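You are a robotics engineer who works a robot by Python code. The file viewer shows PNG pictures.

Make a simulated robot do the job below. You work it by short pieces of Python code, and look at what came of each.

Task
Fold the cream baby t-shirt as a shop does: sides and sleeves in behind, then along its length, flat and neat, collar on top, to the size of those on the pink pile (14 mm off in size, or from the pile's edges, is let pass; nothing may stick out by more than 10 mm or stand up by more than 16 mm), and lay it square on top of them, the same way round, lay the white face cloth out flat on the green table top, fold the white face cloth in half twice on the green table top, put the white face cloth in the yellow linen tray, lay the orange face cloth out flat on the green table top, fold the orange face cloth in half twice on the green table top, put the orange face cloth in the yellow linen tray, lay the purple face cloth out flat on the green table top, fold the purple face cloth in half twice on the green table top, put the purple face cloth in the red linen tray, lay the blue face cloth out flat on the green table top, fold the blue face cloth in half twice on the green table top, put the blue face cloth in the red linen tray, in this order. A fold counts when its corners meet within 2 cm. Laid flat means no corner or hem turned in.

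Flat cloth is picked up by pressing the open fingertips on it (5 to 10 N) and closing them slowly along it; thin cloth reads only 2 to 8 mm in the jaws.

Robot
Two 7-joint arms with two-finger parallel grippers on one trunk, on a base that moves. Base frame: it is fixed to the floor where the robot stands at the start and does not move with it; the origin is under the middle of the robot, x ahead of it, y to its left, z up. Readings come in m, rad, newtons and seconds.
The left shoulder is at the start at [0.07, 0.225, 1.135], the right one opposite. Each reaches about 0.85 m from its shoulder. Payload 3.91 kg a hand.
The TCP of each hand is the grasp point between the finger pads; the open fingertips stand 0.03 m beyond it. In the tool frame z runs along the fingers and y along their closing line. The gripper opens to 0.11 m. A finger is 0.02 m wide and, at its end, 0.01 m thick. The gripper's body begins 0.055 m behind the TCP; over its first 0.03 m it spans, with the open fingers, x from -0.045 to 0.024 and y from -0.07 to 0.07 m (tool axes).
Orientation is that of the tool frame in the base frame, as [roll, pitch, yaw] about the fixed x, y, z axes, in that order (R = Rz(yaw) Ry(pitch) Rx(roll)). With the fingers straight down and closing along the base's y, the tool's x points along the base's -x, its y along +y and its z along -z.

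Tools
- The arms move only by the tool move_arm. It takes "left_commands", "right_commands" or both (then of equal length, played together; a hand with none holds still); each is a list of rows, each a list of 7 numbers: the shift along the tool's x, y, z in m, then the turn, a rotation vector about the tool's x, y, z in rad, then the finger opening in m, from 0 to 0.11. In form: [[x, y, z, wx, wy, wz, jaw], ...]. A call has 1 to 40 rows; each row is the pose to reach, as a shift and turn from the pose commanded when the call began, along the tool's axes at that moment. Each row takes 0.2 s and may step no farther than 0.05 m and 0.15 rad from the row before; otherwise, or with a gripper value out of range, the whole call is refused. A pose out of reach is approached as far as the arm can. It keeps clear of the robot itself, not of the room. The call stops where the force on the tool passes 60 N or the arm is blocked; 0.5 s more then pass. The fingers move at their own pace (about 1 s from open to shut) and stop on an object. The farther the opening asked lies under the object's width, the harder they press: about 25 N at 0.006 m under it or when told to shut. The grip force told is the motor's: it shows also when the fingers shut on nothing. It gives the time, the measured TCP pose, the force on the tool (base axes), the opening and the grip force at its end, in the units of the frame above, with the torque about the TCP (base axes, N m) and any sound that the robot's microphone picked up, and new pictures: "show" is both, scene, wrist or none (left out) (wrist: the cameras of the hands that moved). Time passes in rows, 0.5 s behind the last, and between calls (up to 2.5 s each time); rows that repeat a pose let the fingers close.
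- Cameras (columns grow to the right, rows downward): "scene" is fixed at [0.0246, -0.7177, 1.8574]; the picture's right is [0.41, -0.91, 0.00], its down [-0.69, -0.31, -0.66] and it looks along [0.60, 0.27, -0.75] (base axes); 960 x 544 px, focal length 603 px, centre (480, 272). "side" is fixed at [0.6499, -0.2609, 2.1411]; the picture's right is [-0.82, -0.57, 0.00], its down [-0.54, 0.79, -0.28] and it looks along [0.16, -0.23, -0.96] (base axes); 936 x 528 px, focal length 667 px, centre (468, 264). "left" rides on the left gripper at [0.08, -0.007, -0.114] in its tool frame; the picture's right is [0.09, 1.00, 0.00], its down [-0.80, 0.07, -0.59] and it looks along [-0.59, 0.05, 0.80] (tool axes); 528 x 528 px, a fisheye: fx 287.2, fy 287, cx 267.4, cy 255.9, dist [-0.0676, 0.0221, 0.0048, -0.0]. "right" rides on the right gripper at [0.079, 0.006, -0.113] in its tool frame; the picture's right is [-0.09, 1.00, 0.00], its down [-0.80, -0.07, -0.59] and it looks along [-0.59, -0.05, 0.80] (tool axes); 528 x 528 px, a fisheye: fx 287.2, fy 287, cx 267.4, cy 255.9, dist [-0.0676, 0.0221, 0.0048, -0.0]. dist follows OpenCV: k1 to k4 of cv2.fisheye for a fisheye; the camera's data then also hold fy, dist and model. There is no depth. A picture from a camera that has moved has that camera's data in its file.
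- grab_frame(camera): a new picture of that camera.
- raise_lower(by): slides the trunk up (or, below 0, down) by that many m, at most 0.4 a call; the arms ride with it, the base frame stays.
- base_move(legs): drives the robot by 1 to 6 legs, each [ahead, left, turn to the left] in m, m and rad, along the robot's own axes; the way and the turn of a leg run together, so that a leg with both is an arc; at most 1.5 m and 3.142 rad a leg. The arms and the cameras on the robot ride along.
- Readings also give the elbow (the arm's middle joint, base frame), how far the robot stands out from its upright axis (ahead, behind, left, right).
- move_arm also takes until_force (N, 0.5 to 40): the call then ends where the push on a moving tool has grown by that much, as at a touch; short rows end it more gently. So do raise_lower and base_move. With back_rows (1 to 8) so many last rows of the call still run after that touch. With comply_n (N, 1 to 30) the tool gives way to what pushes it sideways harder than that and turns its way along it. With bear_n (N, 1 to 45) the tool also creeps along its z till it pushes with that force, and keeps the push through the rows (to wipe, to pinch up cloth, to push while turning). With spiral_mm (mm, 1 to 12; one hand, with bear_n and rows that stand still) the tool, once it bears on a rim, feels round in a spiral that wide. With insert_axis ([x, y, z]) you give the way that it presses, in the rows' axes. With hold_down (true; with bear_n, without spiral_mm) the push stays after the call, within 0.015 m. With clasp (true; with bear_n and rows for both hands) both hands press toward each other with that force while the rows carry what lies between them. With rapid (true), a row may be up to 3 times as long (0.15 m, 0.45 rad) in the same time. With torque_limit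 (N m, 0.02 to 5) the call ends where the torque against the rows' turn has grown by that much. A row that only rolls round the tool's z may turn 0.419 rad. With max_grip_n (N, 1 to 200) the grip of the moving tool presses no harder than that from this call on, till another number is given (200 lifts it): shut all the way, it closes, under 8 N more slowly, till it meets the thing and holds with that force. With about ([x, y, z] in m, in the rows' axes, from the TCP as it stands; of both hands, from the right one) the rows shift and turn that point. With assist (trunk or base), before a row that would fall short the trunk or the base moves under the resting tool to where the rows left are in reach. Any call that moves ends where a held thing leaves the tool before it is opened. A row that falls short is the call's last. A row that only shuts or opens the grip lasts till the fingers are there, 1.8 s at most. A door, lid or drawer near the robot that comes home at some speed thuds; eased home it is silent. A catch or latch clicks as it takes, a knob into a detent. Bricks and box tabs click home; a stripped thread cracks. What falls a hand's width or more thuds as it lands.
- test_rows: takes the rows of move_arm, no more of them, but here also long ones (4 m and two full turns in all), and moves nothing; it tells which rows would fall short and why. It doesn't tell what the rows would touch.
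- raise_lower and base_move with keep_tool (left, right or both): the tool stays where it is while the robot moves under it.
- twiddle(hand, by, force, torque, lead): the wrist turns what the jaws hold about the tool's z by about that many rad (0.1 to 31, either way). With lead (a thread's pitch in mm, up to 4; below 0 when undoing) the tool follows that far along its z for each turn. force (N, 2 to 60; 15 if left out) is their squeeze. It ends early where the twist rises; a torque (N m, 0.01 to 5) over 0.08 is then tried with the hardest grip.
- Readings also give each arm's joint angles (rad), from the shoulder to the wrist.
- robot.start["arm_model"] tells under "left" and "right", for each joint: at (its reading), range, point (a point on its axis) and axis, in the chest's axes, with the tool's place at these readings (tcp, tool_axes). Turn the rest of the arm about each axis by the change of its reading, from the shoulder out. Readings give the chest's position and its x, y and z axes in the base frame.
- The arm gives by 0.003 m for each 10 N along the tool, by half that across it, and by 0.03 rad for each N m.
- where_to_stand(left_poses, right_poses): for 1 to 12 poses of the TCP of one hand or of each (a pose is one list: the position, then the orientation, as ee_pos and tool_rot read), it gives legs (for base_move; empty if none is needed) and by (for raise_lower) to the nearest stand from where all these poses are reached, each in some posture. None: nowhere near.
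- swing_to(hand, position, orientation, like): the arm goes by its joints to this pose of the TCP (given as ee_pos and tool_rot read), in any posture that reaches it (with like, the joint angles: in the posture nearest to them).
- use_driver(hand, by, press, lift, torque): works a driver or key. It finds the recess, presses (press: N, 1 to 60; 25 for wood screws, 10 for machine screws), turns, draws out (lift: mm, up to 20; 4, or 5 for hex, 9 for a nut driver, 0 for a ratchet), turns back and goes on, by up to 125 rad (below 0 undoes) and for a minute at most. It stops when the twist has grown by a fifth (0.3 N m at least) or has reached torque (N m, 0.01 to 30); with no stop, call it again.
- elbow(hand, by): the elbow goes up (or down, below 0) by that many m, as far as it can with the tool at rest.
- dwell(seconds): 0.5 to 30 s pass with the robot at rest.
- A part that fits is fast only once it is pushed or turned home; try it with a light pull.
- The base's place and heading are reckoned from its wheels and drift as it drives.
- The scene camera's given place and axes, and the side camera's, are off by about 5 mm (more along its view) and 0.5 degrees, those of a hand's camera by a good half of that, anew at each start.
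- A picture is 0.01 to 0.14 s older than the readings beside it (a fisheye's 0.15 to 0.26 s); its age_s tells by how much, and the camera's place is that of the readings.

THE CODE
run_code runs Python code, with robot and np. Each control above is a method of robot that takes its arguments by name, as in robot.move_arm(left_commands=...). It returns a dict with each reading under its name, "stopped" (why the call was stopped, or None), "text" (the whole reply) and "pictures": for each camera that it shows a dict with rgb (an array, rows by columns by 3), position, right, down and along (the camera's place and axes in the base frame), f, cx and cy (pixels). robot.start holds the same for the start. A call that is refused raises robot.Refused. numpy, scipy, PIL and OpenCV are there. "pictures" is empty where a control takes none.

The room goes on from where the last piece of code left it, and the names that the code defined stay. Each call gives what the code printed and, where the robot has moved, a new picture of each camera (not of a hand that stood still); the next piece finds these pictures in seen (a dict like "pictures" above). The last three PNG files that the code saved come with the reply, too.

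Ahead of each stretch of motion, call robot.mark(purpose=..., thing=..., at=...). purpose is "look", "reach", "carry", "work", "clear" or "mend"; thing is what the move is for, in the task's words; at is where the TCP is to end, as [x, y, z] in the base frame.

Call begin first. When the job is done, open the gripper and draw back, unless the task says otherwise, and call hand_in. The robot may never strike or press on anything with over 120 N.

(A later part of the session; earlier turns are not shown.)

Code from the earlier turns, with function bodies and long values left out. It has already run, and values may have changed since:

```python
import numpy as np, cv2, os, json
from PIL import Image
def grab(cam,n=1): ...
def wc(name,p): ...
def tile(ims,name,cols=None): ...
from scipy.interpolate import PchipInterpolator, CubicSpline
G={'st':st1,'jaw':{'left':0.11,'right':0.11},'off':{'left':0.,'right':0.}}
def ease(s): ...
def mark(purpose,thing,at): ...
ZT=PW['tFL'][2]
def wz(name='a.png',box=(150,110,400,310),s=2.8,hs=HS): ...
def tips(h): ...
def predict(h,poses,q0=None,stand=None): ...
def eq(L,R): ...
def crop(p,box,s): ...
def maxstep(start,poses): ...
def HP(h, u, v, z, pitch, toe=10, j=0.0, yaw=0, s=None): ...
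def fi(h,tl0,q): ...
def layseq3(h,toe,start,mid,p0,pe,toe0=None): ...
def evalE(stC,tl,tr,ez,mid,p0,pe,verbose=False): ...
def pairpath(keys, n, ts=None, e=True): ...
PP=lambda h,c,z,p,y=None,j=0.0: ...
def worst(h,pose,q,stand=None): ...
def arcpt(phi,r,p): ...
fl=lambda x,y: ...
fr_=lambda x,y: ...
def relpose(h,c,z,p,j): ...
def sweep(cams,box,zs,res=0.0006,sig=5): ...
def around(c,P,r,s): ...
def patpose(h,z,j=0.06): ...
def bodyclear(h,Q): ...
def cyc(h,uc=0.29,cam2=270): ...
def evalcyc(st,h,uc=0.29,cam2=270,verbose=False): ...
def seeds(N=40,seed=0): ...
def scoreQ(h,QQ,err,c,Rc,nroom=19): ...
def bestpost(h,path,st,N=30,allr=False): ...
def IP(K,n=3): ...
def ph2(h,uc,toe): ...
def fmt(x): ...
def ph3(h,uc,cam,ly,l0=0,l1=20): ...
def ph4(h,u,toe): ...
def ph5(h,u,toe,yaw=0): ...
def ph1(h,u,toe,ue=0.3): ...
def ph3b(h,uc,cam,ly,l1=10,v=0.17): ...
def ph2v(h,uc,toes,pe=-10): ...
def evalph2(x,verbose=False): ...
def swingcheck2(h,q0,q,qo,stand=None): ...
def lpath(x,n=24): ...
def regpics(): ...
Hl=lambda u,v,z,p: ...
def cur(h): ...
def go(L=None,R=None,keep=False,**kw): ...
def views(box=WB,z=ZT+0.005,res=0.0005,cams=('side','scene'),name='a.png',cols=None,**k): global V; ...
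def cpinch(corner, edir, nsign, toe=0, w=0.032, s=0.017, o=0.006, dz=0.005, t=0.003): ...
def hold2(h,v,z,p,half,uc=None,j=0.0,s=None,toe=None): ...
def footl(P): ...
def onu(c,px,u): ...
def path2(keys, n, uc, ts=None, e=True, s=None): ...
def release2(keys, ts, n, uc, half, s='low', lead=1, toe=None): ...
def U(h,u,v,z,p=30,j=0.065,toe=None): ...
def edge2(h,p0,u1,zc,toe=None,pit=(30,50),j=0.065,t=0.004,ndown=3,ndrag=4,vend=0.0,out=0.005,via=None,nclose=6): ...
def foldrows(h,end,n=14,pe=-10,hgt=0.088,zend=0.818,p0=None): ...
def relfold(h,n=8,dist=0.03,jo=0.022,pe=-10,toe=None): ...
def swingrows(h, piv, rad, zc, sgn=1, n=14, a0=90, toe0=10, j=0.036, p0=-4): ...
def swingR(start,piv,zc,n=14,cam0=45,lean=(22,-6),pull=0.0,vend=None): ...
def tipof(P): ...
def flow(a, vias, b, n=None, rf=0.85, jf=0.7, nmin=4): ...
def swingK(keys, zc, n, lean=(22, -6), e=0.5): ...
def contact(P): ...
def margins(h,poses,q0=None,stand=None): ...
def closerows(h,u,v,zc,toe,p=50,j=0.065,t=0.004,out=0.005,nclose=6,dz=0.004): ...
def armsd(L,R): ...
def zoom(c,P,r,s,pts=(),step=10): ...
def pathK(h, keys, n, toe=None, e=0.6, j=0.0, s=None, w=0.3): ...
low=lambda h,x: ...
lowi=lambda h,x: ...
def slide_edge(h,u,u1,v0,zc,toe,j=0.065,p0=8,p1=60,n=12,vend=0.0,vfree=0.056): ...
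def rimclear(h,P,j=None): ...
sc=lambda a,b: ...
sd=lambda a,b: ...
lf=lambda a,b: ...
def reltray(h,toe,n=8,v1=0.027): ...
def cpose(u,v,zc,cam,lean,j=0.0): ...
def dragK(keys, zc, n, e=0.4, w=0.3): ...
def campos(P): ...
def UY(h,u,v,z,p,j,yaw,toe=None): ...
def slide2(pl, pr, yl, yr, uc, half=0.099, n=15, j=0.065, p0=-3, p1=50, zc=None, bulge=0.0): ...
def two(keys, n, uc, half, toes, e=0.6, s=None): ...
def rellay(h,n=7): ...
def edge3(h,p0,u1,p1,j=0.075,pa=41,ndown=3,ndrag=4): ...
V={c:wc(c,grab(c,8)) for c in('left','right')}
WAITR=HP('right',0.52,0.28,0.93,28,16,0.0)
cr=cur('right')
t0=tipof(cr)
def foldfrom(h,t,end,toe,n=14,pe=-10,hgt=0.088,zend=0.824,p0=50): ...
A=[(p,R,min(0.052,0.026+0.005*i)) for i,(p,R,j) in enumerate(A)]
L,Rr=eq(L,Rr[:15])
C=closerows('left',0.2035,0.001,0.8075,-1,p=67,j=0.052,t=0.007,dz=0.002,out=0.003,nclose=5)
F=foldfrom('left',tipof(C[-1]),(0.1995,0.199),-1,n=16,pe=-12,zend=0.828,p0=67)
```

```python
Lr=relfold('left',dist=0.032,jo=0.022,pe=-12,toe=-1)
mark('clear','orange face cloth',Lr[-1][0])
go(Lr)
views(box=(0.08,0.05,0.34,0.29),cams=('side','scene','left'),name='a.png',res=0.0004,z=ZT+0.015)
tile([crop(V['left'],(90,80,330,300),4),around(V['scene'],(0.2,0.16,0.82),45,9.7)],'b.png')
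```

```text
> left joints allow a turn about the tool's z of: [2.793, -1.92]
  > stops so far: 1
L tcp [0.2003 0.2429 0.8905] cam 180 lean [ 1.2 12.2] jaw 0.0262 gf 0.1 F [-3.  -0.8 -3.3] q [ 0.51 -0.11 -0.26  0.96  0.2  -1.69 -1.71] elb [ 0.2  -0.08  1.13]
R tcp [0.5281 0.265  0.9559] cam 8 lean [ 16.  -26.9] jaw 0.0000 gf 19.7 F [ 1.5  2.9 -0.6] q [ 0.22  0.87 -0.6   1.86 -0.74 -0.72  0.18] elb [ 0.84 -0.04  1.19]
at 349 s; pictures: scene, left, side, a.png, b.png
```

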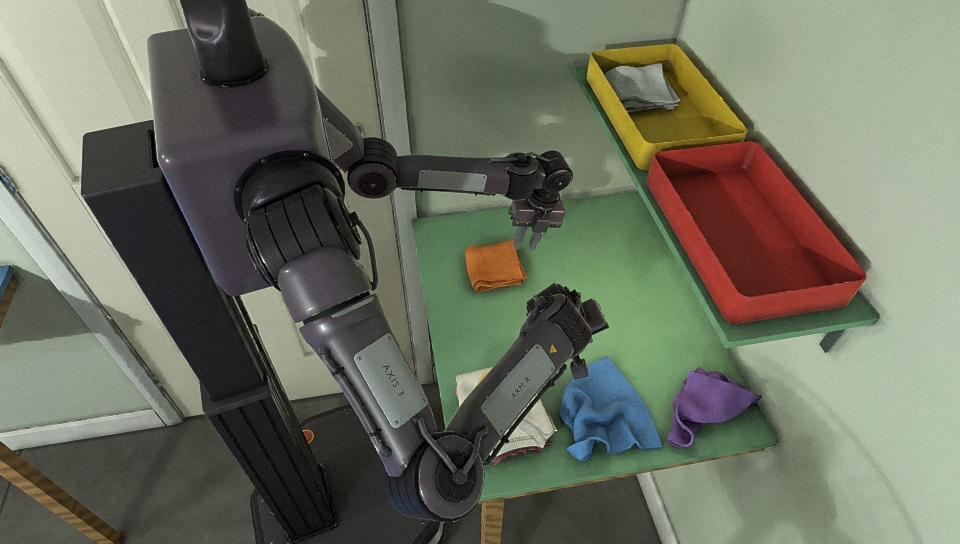

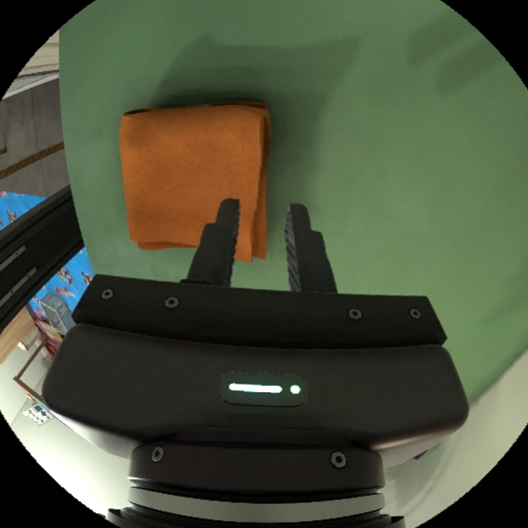

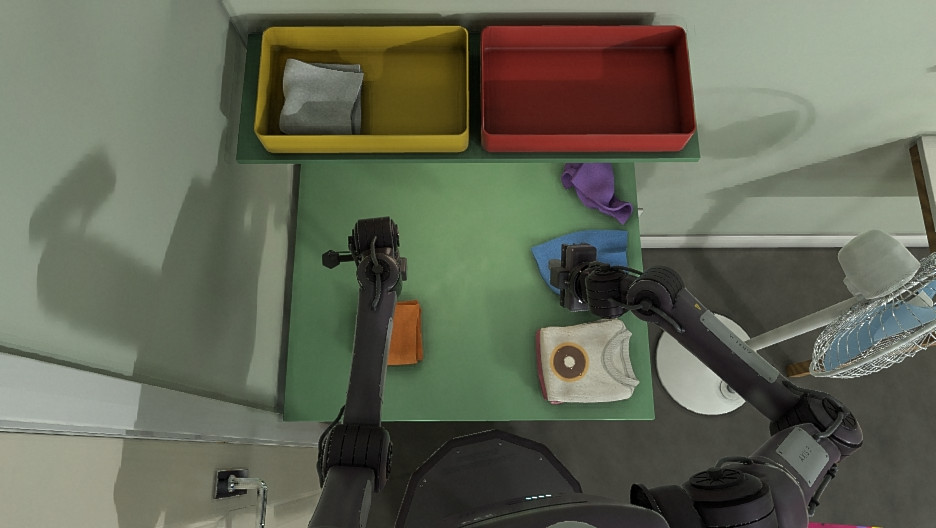

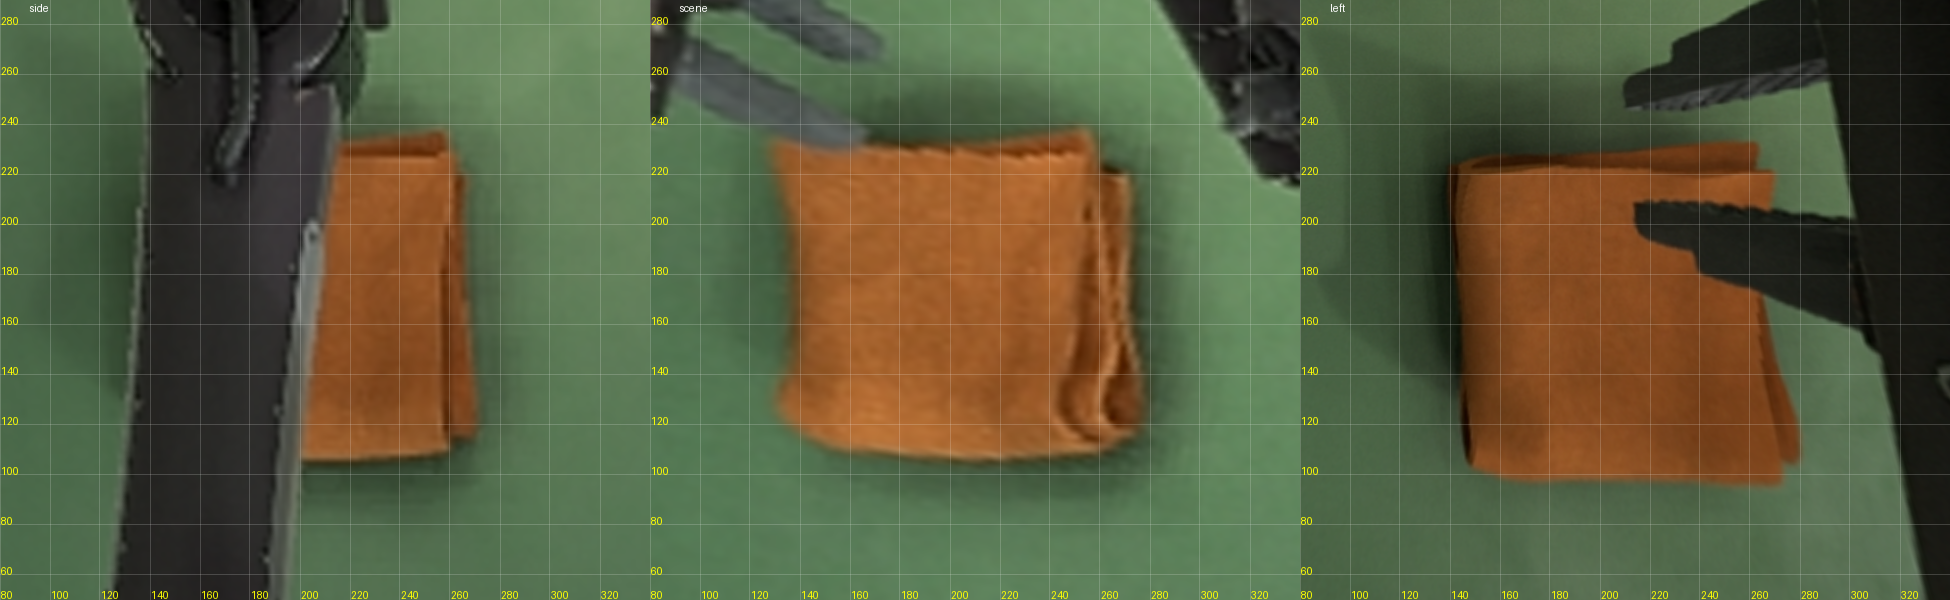

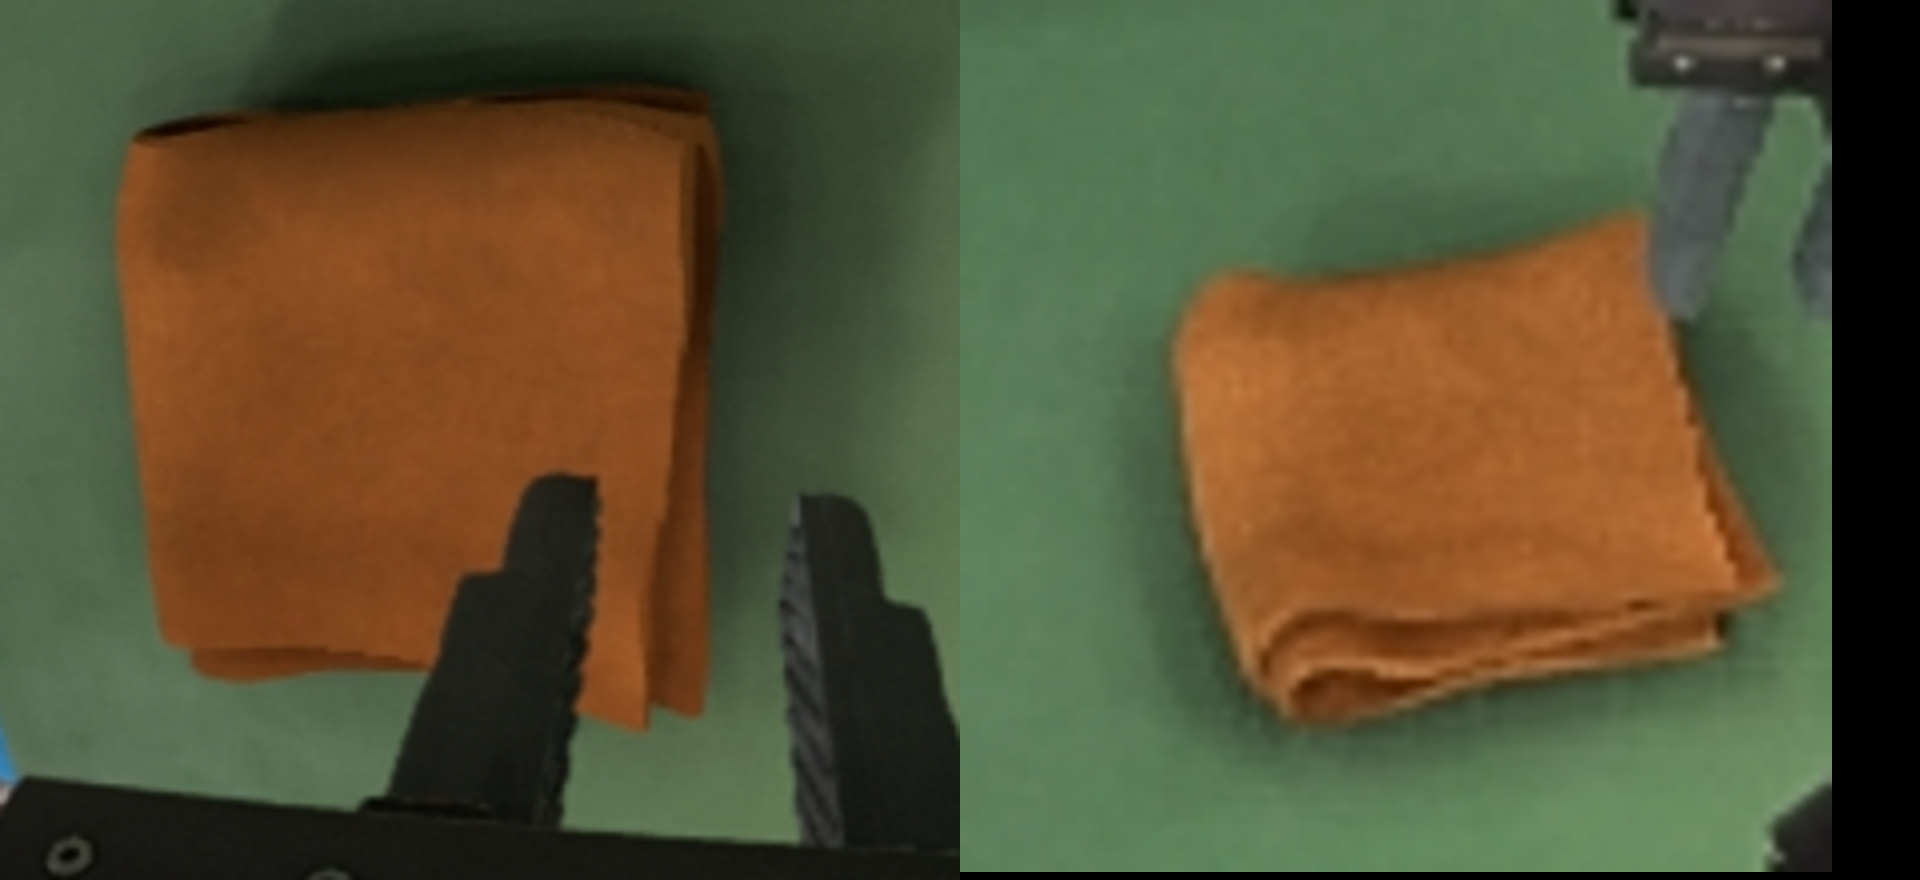

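```python
P1=U('left',0.203,0.144,0.815,8,0.065,-1)
A=flow(cur('left'),[(0.202,0.133,0.852)],P1,n=8)
D=slide_edge('left',0.203,0.205,0.144,0.815,-1,n=14)
C=closerows('left',0.205,0.0,0.815,-1,p=60,t=0.012,dz=0.003,out=0.003)
t=tipof(C[-1]);ut=0.275
for te in(-1,-4,2):
    T=pathK('left',[(*t,60,-1),(0.206,0.012,0.85,57,-1),(0.207,0.06,0.92,53,-1),(0.215,0.185,1.08,50,-1),(0.245,0.285,1.32,55,te),(ut,0.40,1.37,54,te),(ut,0.50,1.35,50,te),(ut,0.53,1.305,45,te)],27,e=0.5)
    T1=pathK('left',[(ut,0.53,1.305,45),(ut,0.527,1.281,42),(ut,0.49,1.265,36),(ut,0.468,1.24,28),(ut,0.452,1.207,22)],12,te,e=0.3)
    print(te,round(maxstep(C[-1],T),2),margins('left',A+D+C+T),'|',margins('left',A+D+C+T+T1))
print(margins('left',A+D+C))
```

```text
-1 0.98 mar 0.03@58 j1 body -0.017@41 err 0.000 wall 0.028 trays 0.049 handle 0.030 q [ 1.28 -0.37 -0.14  0.73  0.38 -1.24 -1.79] | mar 0.03@59 j1 body -0.017@41 err 0.000 wall 0.028 shelf 0.025 trays -0.020 handle 0.030 q [ 1.19 -0.35 -0.26  0.75  0.63 -1.59 -1.96]
-4 0.98 mar 0.04@58 j1 body -0.017@41 err 0.000 wall 0.006 trays 0.049 handle 0.025 q [ 1.29 -0.36 -0.21  0.7   0.41 -1.24 -1.75] | mar 0.04@60 j1 body -0.017@41 err 0.000 wall 0.006 shelf 0.024 trays -0.020 handle 0.025 q [ 1.19 -0.34 -0.32  0.73  0.62 -1.59 -1.92]
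2 0.98 mar 0.03@58 j1 body -0.017@41 err 0.000 trays 0.049 handle 0.034 q [ 1.27 -0.37 -0.07  0.75  0.36 -1.24 -1.82] | mar 0.03@58 j1 body -0.017@41 err 0.000 shelf 0.025 trays -0.020 handle 0.034 q [ 1.18 -0.36 -0.2   0.76  0.65 -1.59 -2.02]
mar 0.28@26 j0 body 0.021@0 err 0.000  q [-0.87  0.07 -0.1   1.73 -0.05  0.18 -1.65]
at 349 s; pictures: none, as the robot has not moved
```

```python
out=[]
for ts_ in(-1,-2,-3):
  A=flow(cur('left'),[(0.202,0.133,0.852)],U('left',0.203,0.144,0.815,8,0.065,ts_),n=8)
  D=slide_edge('left',0.203,0.203,0.144,0.815,ts_,n=14)
  C=closerows('left',0.203,0.0,0.815,ts_,p=60,t=0.012,dz=0.003,out=0.003);t=tipof(C[-1])
  for tm,te,um in[(-1,-1,0.19),(1,0,0.19),(0,-2,0.175),(2,2,0.19),(0,3,0.18)]:
    T=pathK('left',[(*t,60,ts_),(0.202,0.012,0.85,57,ts_),(0.198,0.06,0.92,52,(ts_+tm)/2),(um,0.185,1.08,49,tm),(um+0.025,0.285,1.32,55,tm),(0.255,0.40,1.37,54,te),(ut,0.50,1.35,50,te),(ut,0.53,1.305,45,te)],27,e=0.5)
    T1=pathK('left',[(ut,0.53,1.305,45),(ut,0.527,1.281,42),(ut,0.49,1.265,36),(ut,0.468,1.24,28),(ut,0.452,1.207,22)],12,te,e=0.3)
    print(ts_,tm,te,um,margins('left',A+D+C+T+T1))
```

```text
-1 -1 -1 0.19 mar 0.09@60 j1 body 0.012@41 err 0.000 shelf 0.025 trays -0.020 q [ 1.13 -0.3  -0.24  0.85  0.18 -1.63 -1.57]
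-1 1 0 0.19 mar 0.12@70 j1 body 0.012@46 err 0.000 shelf 0.025 trays -0.020 q [ 1.13 -0.28 -0.18  0.86 -0.08 -1.63 -1.36]
-1 0 -2 0.175 mar 0.13@70 j1 body 0.001@46 err 0.000 shelf 0.025 trays -0.020 q [ 1.14 -0.27 -0.21  0.84 -0.17 -1.63 -1.26]
-1 2 2 0.19 mar 0.12@70 j1 body -0.013@46 err 0.000 shelf 0.025 trays -0.020 q [ 1.13 -0.28 -0.12  0.86 -0.22 -1.62 -1.27]
-1 0 3 0.18 mar 0.11@70 j1 body 0.013@46 err 0.000 shelf 0.025 trays -0.020 q [ 1.12 -0.3  -0.12  0.87 -0.06 -1.63 -1.42]
-2 -1 -1 0.19 mar 0.10@61 j1 body 0.016@38 err 0.000 shelf 0.025 trays -0.020 q [ 1.13 -0.29 -0.23  0.85  0.11 -1.63 -1.51]
-2 1 0 0.19 mar 0.12@70 j1 body 0.003@46 err 0.000 shelf 0.025 trays -0.020 q [ 1.13 -0.28 -0.17  0.85 -0.16 -1.63 -1.29]
-2 0 -2 0.175 mar 0.13@70 j1 body -0.007@46 err 0.000 shelf 0.025 trays -0.020 q [ 1.15 -0.27 -0.19  0.83 -0.26 -1.63 -1.18]
-2 2 2 0.19 mar 0.12@70 j1 body -0.022@46 err 0.000 shelf 0.025 trays -0.020 q [ 1.14 -0.28 -0.1   0.84 -0.32 -1.62 -1.19]
-2 0 3 0.18 mar 0.11@70 j1 body 0.004@46 err 0.000 shelf 0.025 trays -0.020 q [ 1.12 -0.29 -0.11  0.87 -0.14 -1.63 -1.35]
-3 -1 -1 0.19 mar 0.11@70 j1 body 0.017@38 err 0.000 shelf 0.025 trays -0.020 q [ 1.13 -0.29 -0.22  0.86  0.03 -1.63 -1.44]
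-3 1 0 0.19 mar 0.13@70 j1 body -0.006@46 err 0.000 shelf 0.025 trays -0.020 q [ 1.14 -0.28 -0.15  0.85 -0.25 -1.63 -1.22]
-3 0 -2 0.175 mar 0.14@70 j1 body -0.016@46 err 0.000 shelf 0.025 trays -0.020 q [ 1.16 -0.26 -0.18  0.82 -0.36 -1.62 -1.09]
-3 2 2 0.19 mar 0.11@47 j1 body -0.030@46 err 0.000 shelf 0.025 trays -0.020 q [ 1.16 -0.27 -0.09  0.82 -0.44 -1.61 -1.07]
-3 0 3 0.18 mar 0.12@70 j1 body -0.004@46 err 0.000 shelf 0.025 trays -0.020 q [ 1.13 -0.29 -0.1   0.86 -0.22 -1.62 -1.28]
at 349 s; pictures: none, as the robot has not moved
```

```python
ts_=-2
A=flow(cur('left'),[(0.202,0.133,0.852)],U('left',0.203,0.144,0.815,8,0.065,ts_),n=8)
D=slide_edge('left',0.203,0.203,0.144,0.815,ts_,n=14)
print(maxstep(cur('left'),A+D))
mark('reach','orange face cloth',D[-1][0])
go(A+[A[-1]]+D,keep=True)
views(box=(0.08,-0.08,0.36,0.16),cams=('side','scene'),name='a.png',res=0.00045,z=ZT+0.012)
```

```text
1.0831534918225185
Traceback (most recent call last):
  File "code209", line 6, in <module>
    go(A+[A[-1]]+D,keep=True)
    ~~^^^^^^^^^^^^^^^^^^^^^^^
  File "code126", line 7, in go
    r=_go0(L,R,**kw)
  File "code16", line 58, in go
    r=robot.move_arm(**a,**kw);upd(r)
Refused: row 17 steps farther than a row can; nothing moved
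at 349 s; pictures: scene, side
```

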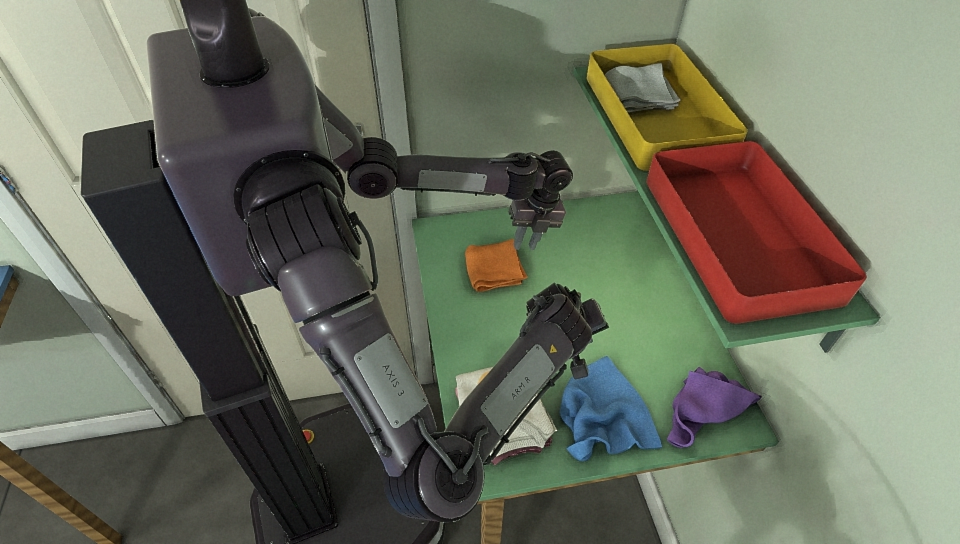

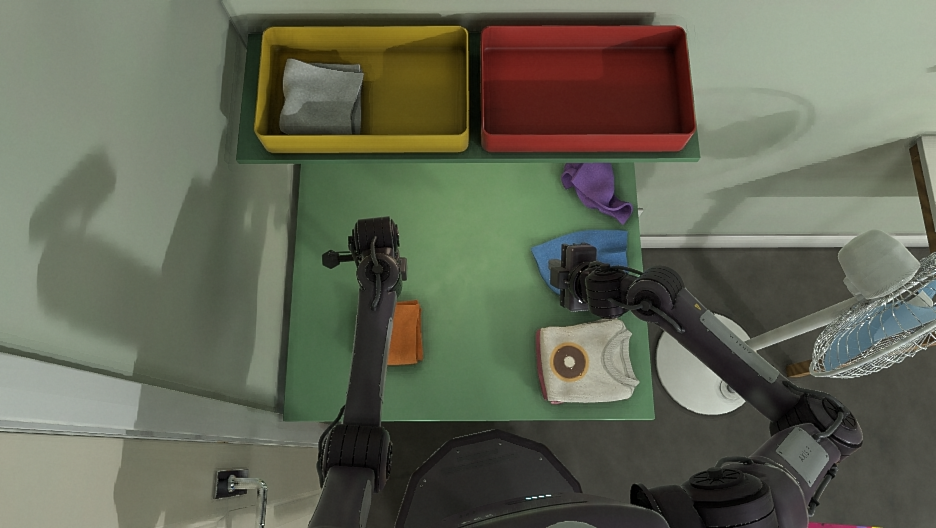

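```python
D=slide_edge('left',0.203,0.203,0.144,0.815,ts_,n=15)
print(maxstep(cur('left'),A+D))
mark('reach','orange face cloth',D[-1][0])
go(A+[A[-1]]+D,keep=True)
views(box=(0.08,-0.08,0.36,0.16),cams=('side','scene'),name='a.png',res=0.00045,z=ZT+0.012)
```

```text
0.9998864847227391
  > left joints allow a turn about the tool's z of: [2.094, -1.222]
  > stops so far: 1
L tcp [ 0.2049 -0.0427  0.8012] cam 182 lean [  2.  -60.2] jaw 0.0652 gf 1.6 F [-1.8 -1.4 -1.2] q [-0.83  0.1  -0.14  1.62  0.01  0.27 -1.62] elb [ 0.21 -0.45  1.16]
R tcp [0.5279 0.2652 0.9559] cam 8 lean [ 16.  -26.9] jaw 0.0000 gf 19.5 F [0.6 3.3 0. ] q [ 0.23  0.87 -0.6   1.85 -0.75 -0.72  0.18] elb [ 0.84 -0.04  1.19]
at 355 s; pictures: scene, left, side, a.png
```

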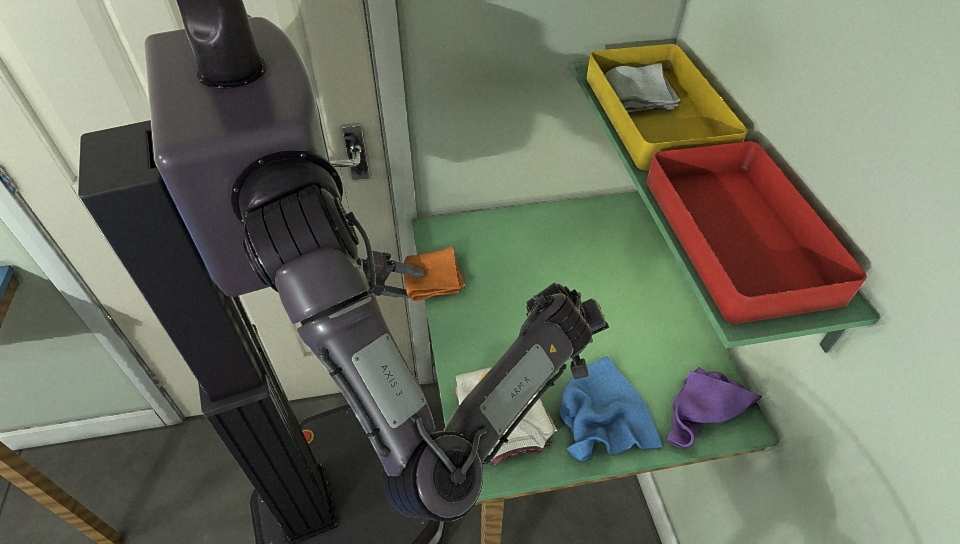

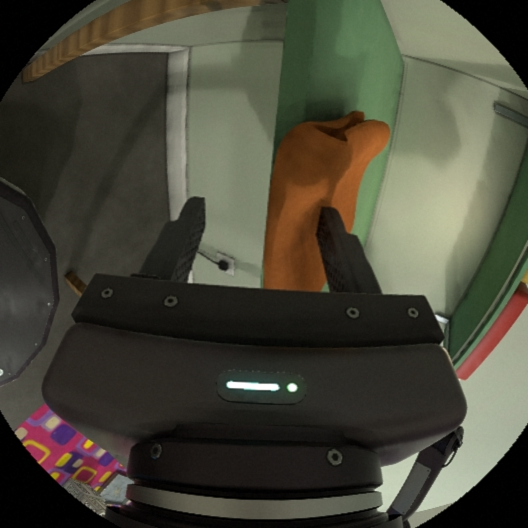

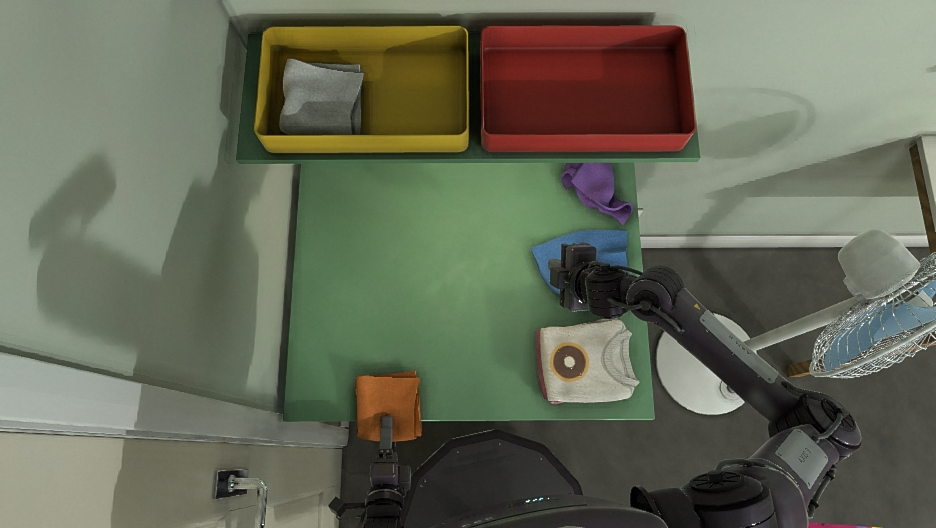

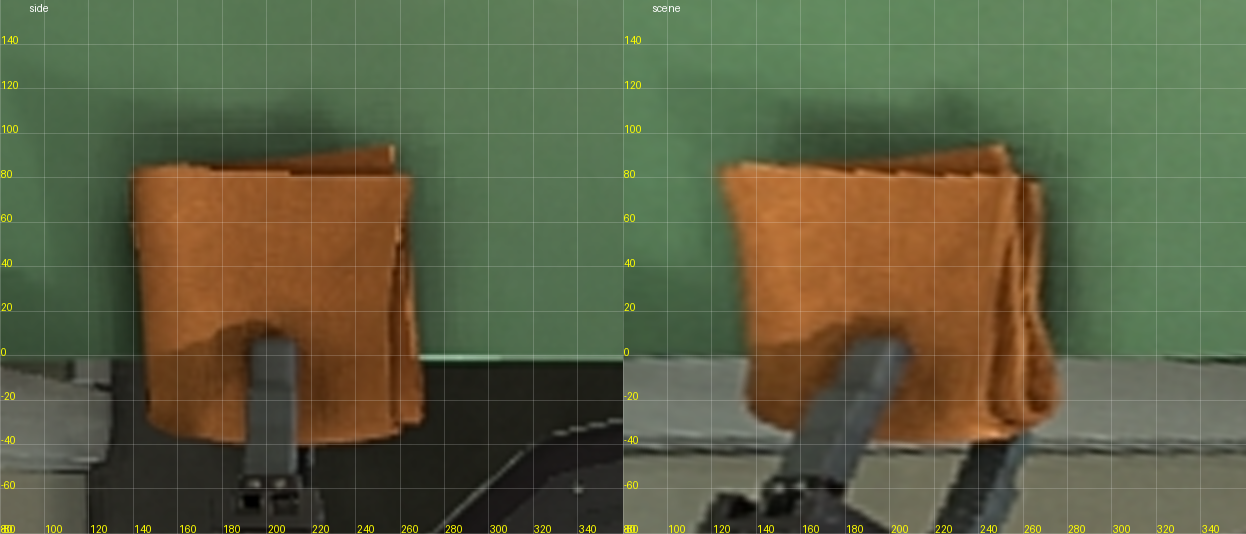

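```python
C=closerows('left',0.203,0.0,0.815,ts_,p=60,t=0.012,dz=0.003,out=0.003);t=tipof(C[-1]);ut=0.272
T=pathK('left',[(*t,60,ts_),(0.202,0.012,0.85,57,ts_),(0.198,0.06,0.92,52,-1.5),(0.19,0.185,1.08,49,-1),(0.212,0.285,1.32,55,-1),(0.24,0.40,1.37,54,-1)],22,e=0.45)
print(maxstep(C[-1],T),margins('left',C+T))
T2=pathK('left',[(0.24,0.40,1.37,54),(0.268,0.495,1.35,50),(ut,0.531,1.30,44),(ut,0.527,1.281,42),(ut,0.49,1.265,36)],12,-1,e=0.3)
print(margins('left',C+T+T2))
Q=predict('left',C+T)[0];print(worst('left',None,Q[-1]))
```

```text
0.9568448234599652 mar 0.19@21 j3 body 0.015@15 err 0.000  q [ 0.92 -0.14 -0.33  1.62  0.22 -1.61 -1.59]
mar 0.10@40 j1 body 0.015@15 err 0.000 trays 0.011 q [ 1.17 -0.29 -0.23  0.88  0.15 -1.45 -1.54]
{}
at 355 s; pictures: none, as the robot has not moved
```

```python
mark('carry','orange face cloth',HP('left',ut,0.452,1.207,22,-1)[0])
go(C+T)
assert 0.005<G['st']['left_opening']<0.02
sc=grab('scene',3);crop(sc,(560,0,760,160),4).save('b.png')
print(margins('left',T2),maxstep(cur('left'),T2))
go(T2)
V={c:wc(c,grab(c,6)) for c in('side','scene','left')}
P0=(0.29,0.5,1.22)
tile([zoom(V['scene'],P0,50,8,step=10),crop(V['left'],(80,30,400,330),2.7)],'a.png')
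```

```text
> left joints allow a turn about the tool's z of: [2.618, -1.571]
  > stops so far: 1
L tcp [0.2395 0.3745 1.3876] cam 181 lean [  1.1 -54.1] jaw 0.0108 gf 22.7 F [-1.1 -0.2 -4.1] q [ 0.9  -0.14 -0.3   1.67  0.11 -1.63 -1.51] elb [0.19 0.01 1.21]
R tcp [0.5282 0.2654 0.9556] cam 8 lean [ 16.  -26.9] jaw 0.0000 gf 19.1 F [-0.2  2.9  0. ] q [ 0.22  0.87 -0.6   1.86 -0.74 -0.72  0.18] elb [ 0.84 -0.04  1.19]
mar 0.11@8 j1 body 0.019@11 err 0.000 trays 0.011 q [ 1.15 -0.27 -0.24  0.92  0.07 -1.47 -1.47] 0.5135885004677261
  > left joints allow a turn about the tool's z of: [4.189, -0.698]
  > stops so far: 1
L tcp [0.2722 0.4719 1.2901] cam 180 lean [  0.8 -36.2] jaw 0.0106 gf 22.3 F [-2.3 -0.7 -4.1] q [ 1.14 -0.27 -0.24  0.96  0.04 -1.48 -1.45] elb [0.22 0.04 1.28]
R tcp [0.5281 0.2651 0.9559] cam 8 lean [ 16.  -26.9] jaw 0.0000 gf 19.1 F [-0.4  2.6  0. ] q [ 0.22  0.87 -0.6   1.87 -0.74 -0.72  0.18] elb [ 0.84 -0.04  1.19]
at 366 s; pictures: scene, left, side, b.png, a.png
```

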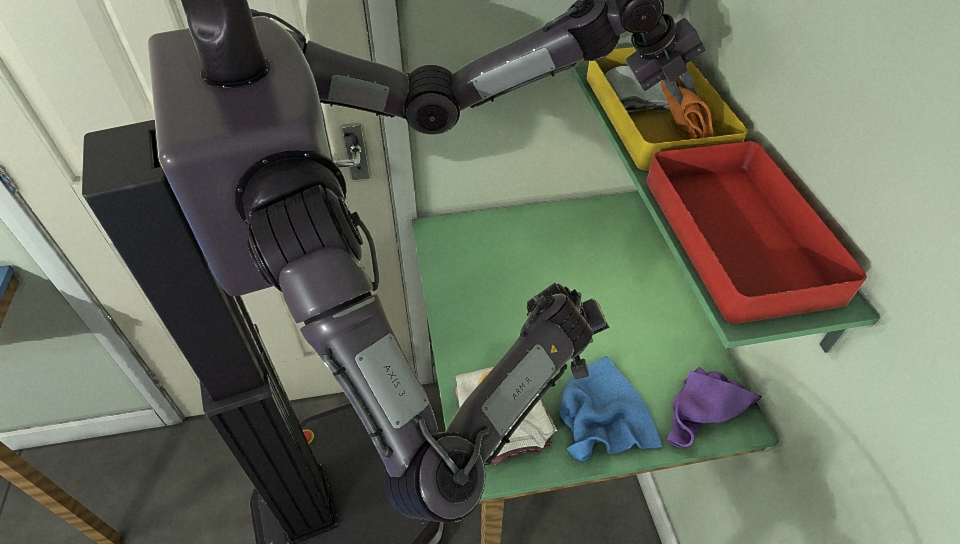

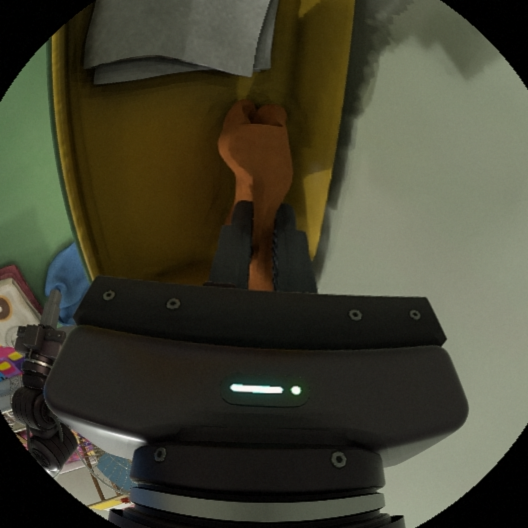

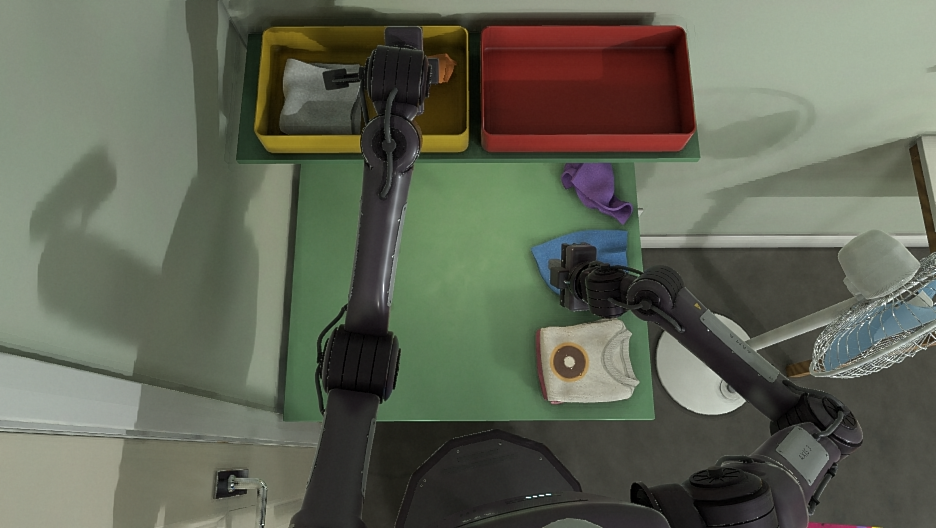

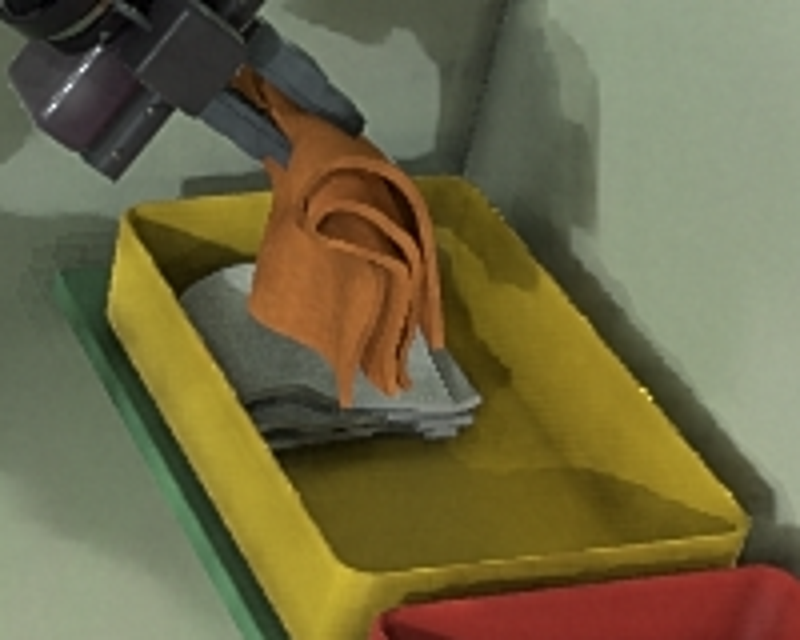

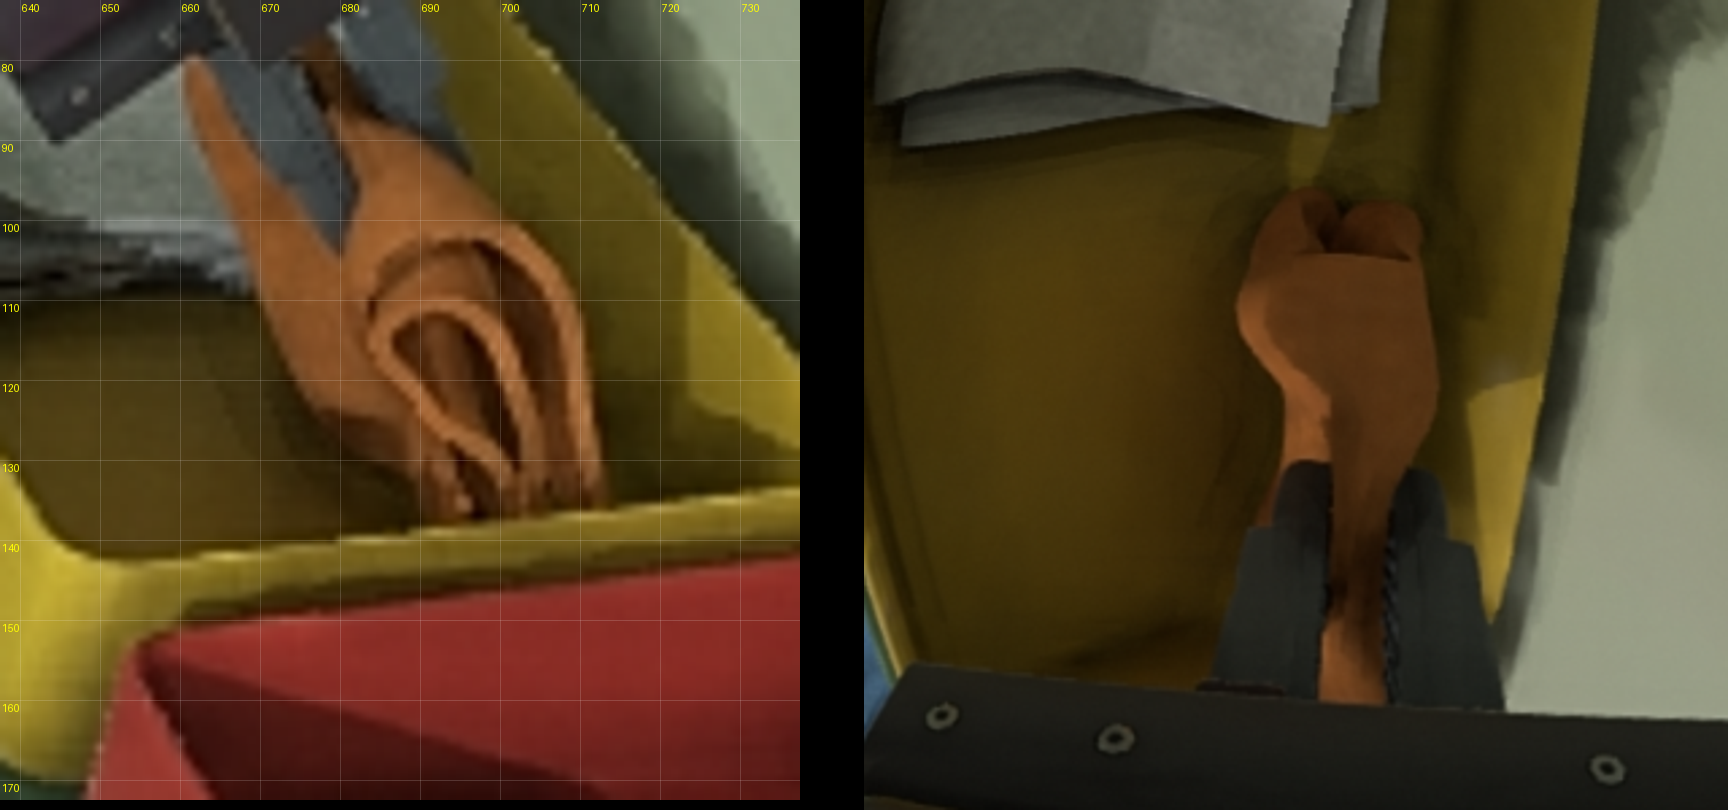

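```python
V={c:wc(c,grab(c,10)) for c in('side','left')}
g=lambda im:Image.fromarray(np.clip(255*(np.asarray(im)/255.)**0.6,0,255).astype(np.uint8))
tile([g(zoom(V['side'],(0.32,0.51,1.21),30,14,step=5,pts=[(0.335,v,1.185) for v in(0.47,0.49,0.51,0.53,0.55)])),g(zoom(V['left'],(0.28,0.5,1.21),105,4,pts=[(u,v,1.185) for u in(0.22,0.28,0.335) for v in(0.47,0.49,0.51,0.53)]))],'a.png')
```

```text
at 366 s; pictures: a.png
```

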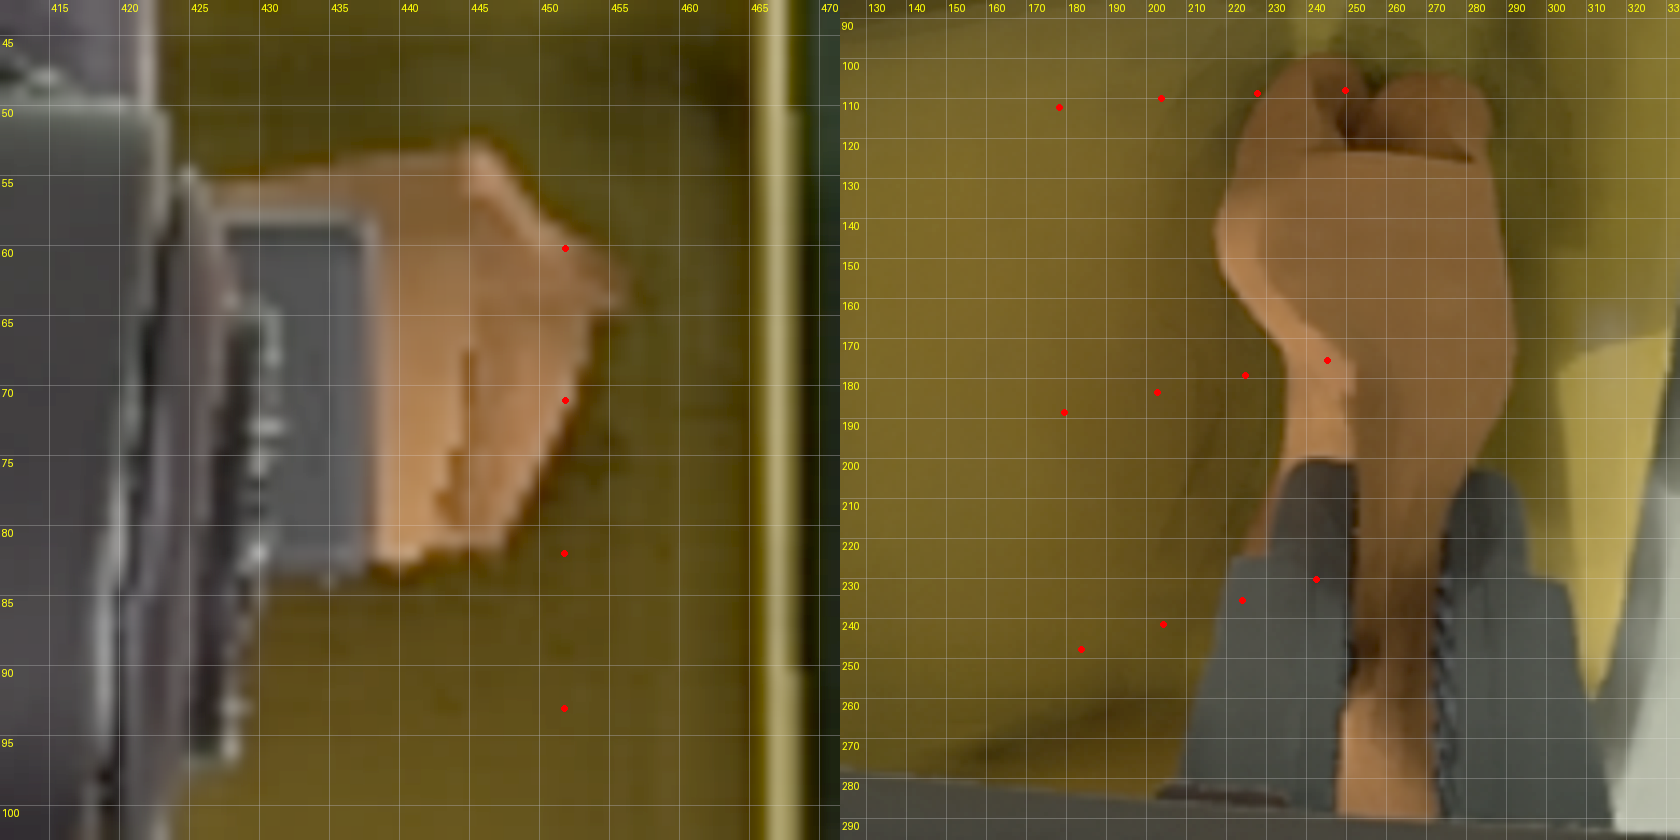

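```python
T3=pathK('left',[(ut,0.49,1.265,36),(ut,0.468,1.24,28),(ut,0.452,1.207,22)],6,-1,e=0.4)
print(rimclear('left',T3),margins('left',T3))
go(T3)
V={c:wc(c,grab(c,6)) for c in('side','scene','left')}
tile([g(zoom(V['side'],(0.29,0.49,1.21),45,9,step=10)),g(crop(V['left'],(150,60,430,330),3))],'a.png')
```

```text
[0.052 0.05  0.044 0.034 0.022 0.013] mar 0.12@5 j1 body 0.018@5 err 0.000 shelf 0.025 trays -0.020 q [ 1.12 -0.28 -0.22  0.87  0.03 -1.64 -1.45]
  > left joints allow a turn about the tool's z of: [2.793, -1.222]
  > stops so far: 1
L tcp [0.2731 0.4408 1.2353] cam 181 lean [  0.9 -21.8] jaw 0.0104 gf 21.5 F [-3.  -0.8 -1.8] q [ 1.12 -0.28 -0.22  0.89  0.03 -1.65 -1.44] elb [0.22 0.04 1.27]
R tcp [0.528  0.2653 0.9559] cam 8 lean [ 16.  -26.9] jaw 0.0000 gf 19.2 F [ 0.5  3.4 -0.4] q [ 0.22  0.87 -0.6   1.87 -0.74 -0.72  0.18] elb [ 0.84 -0.04  1.19]
at 368 s; pictures: scene, left, side, a.png
```

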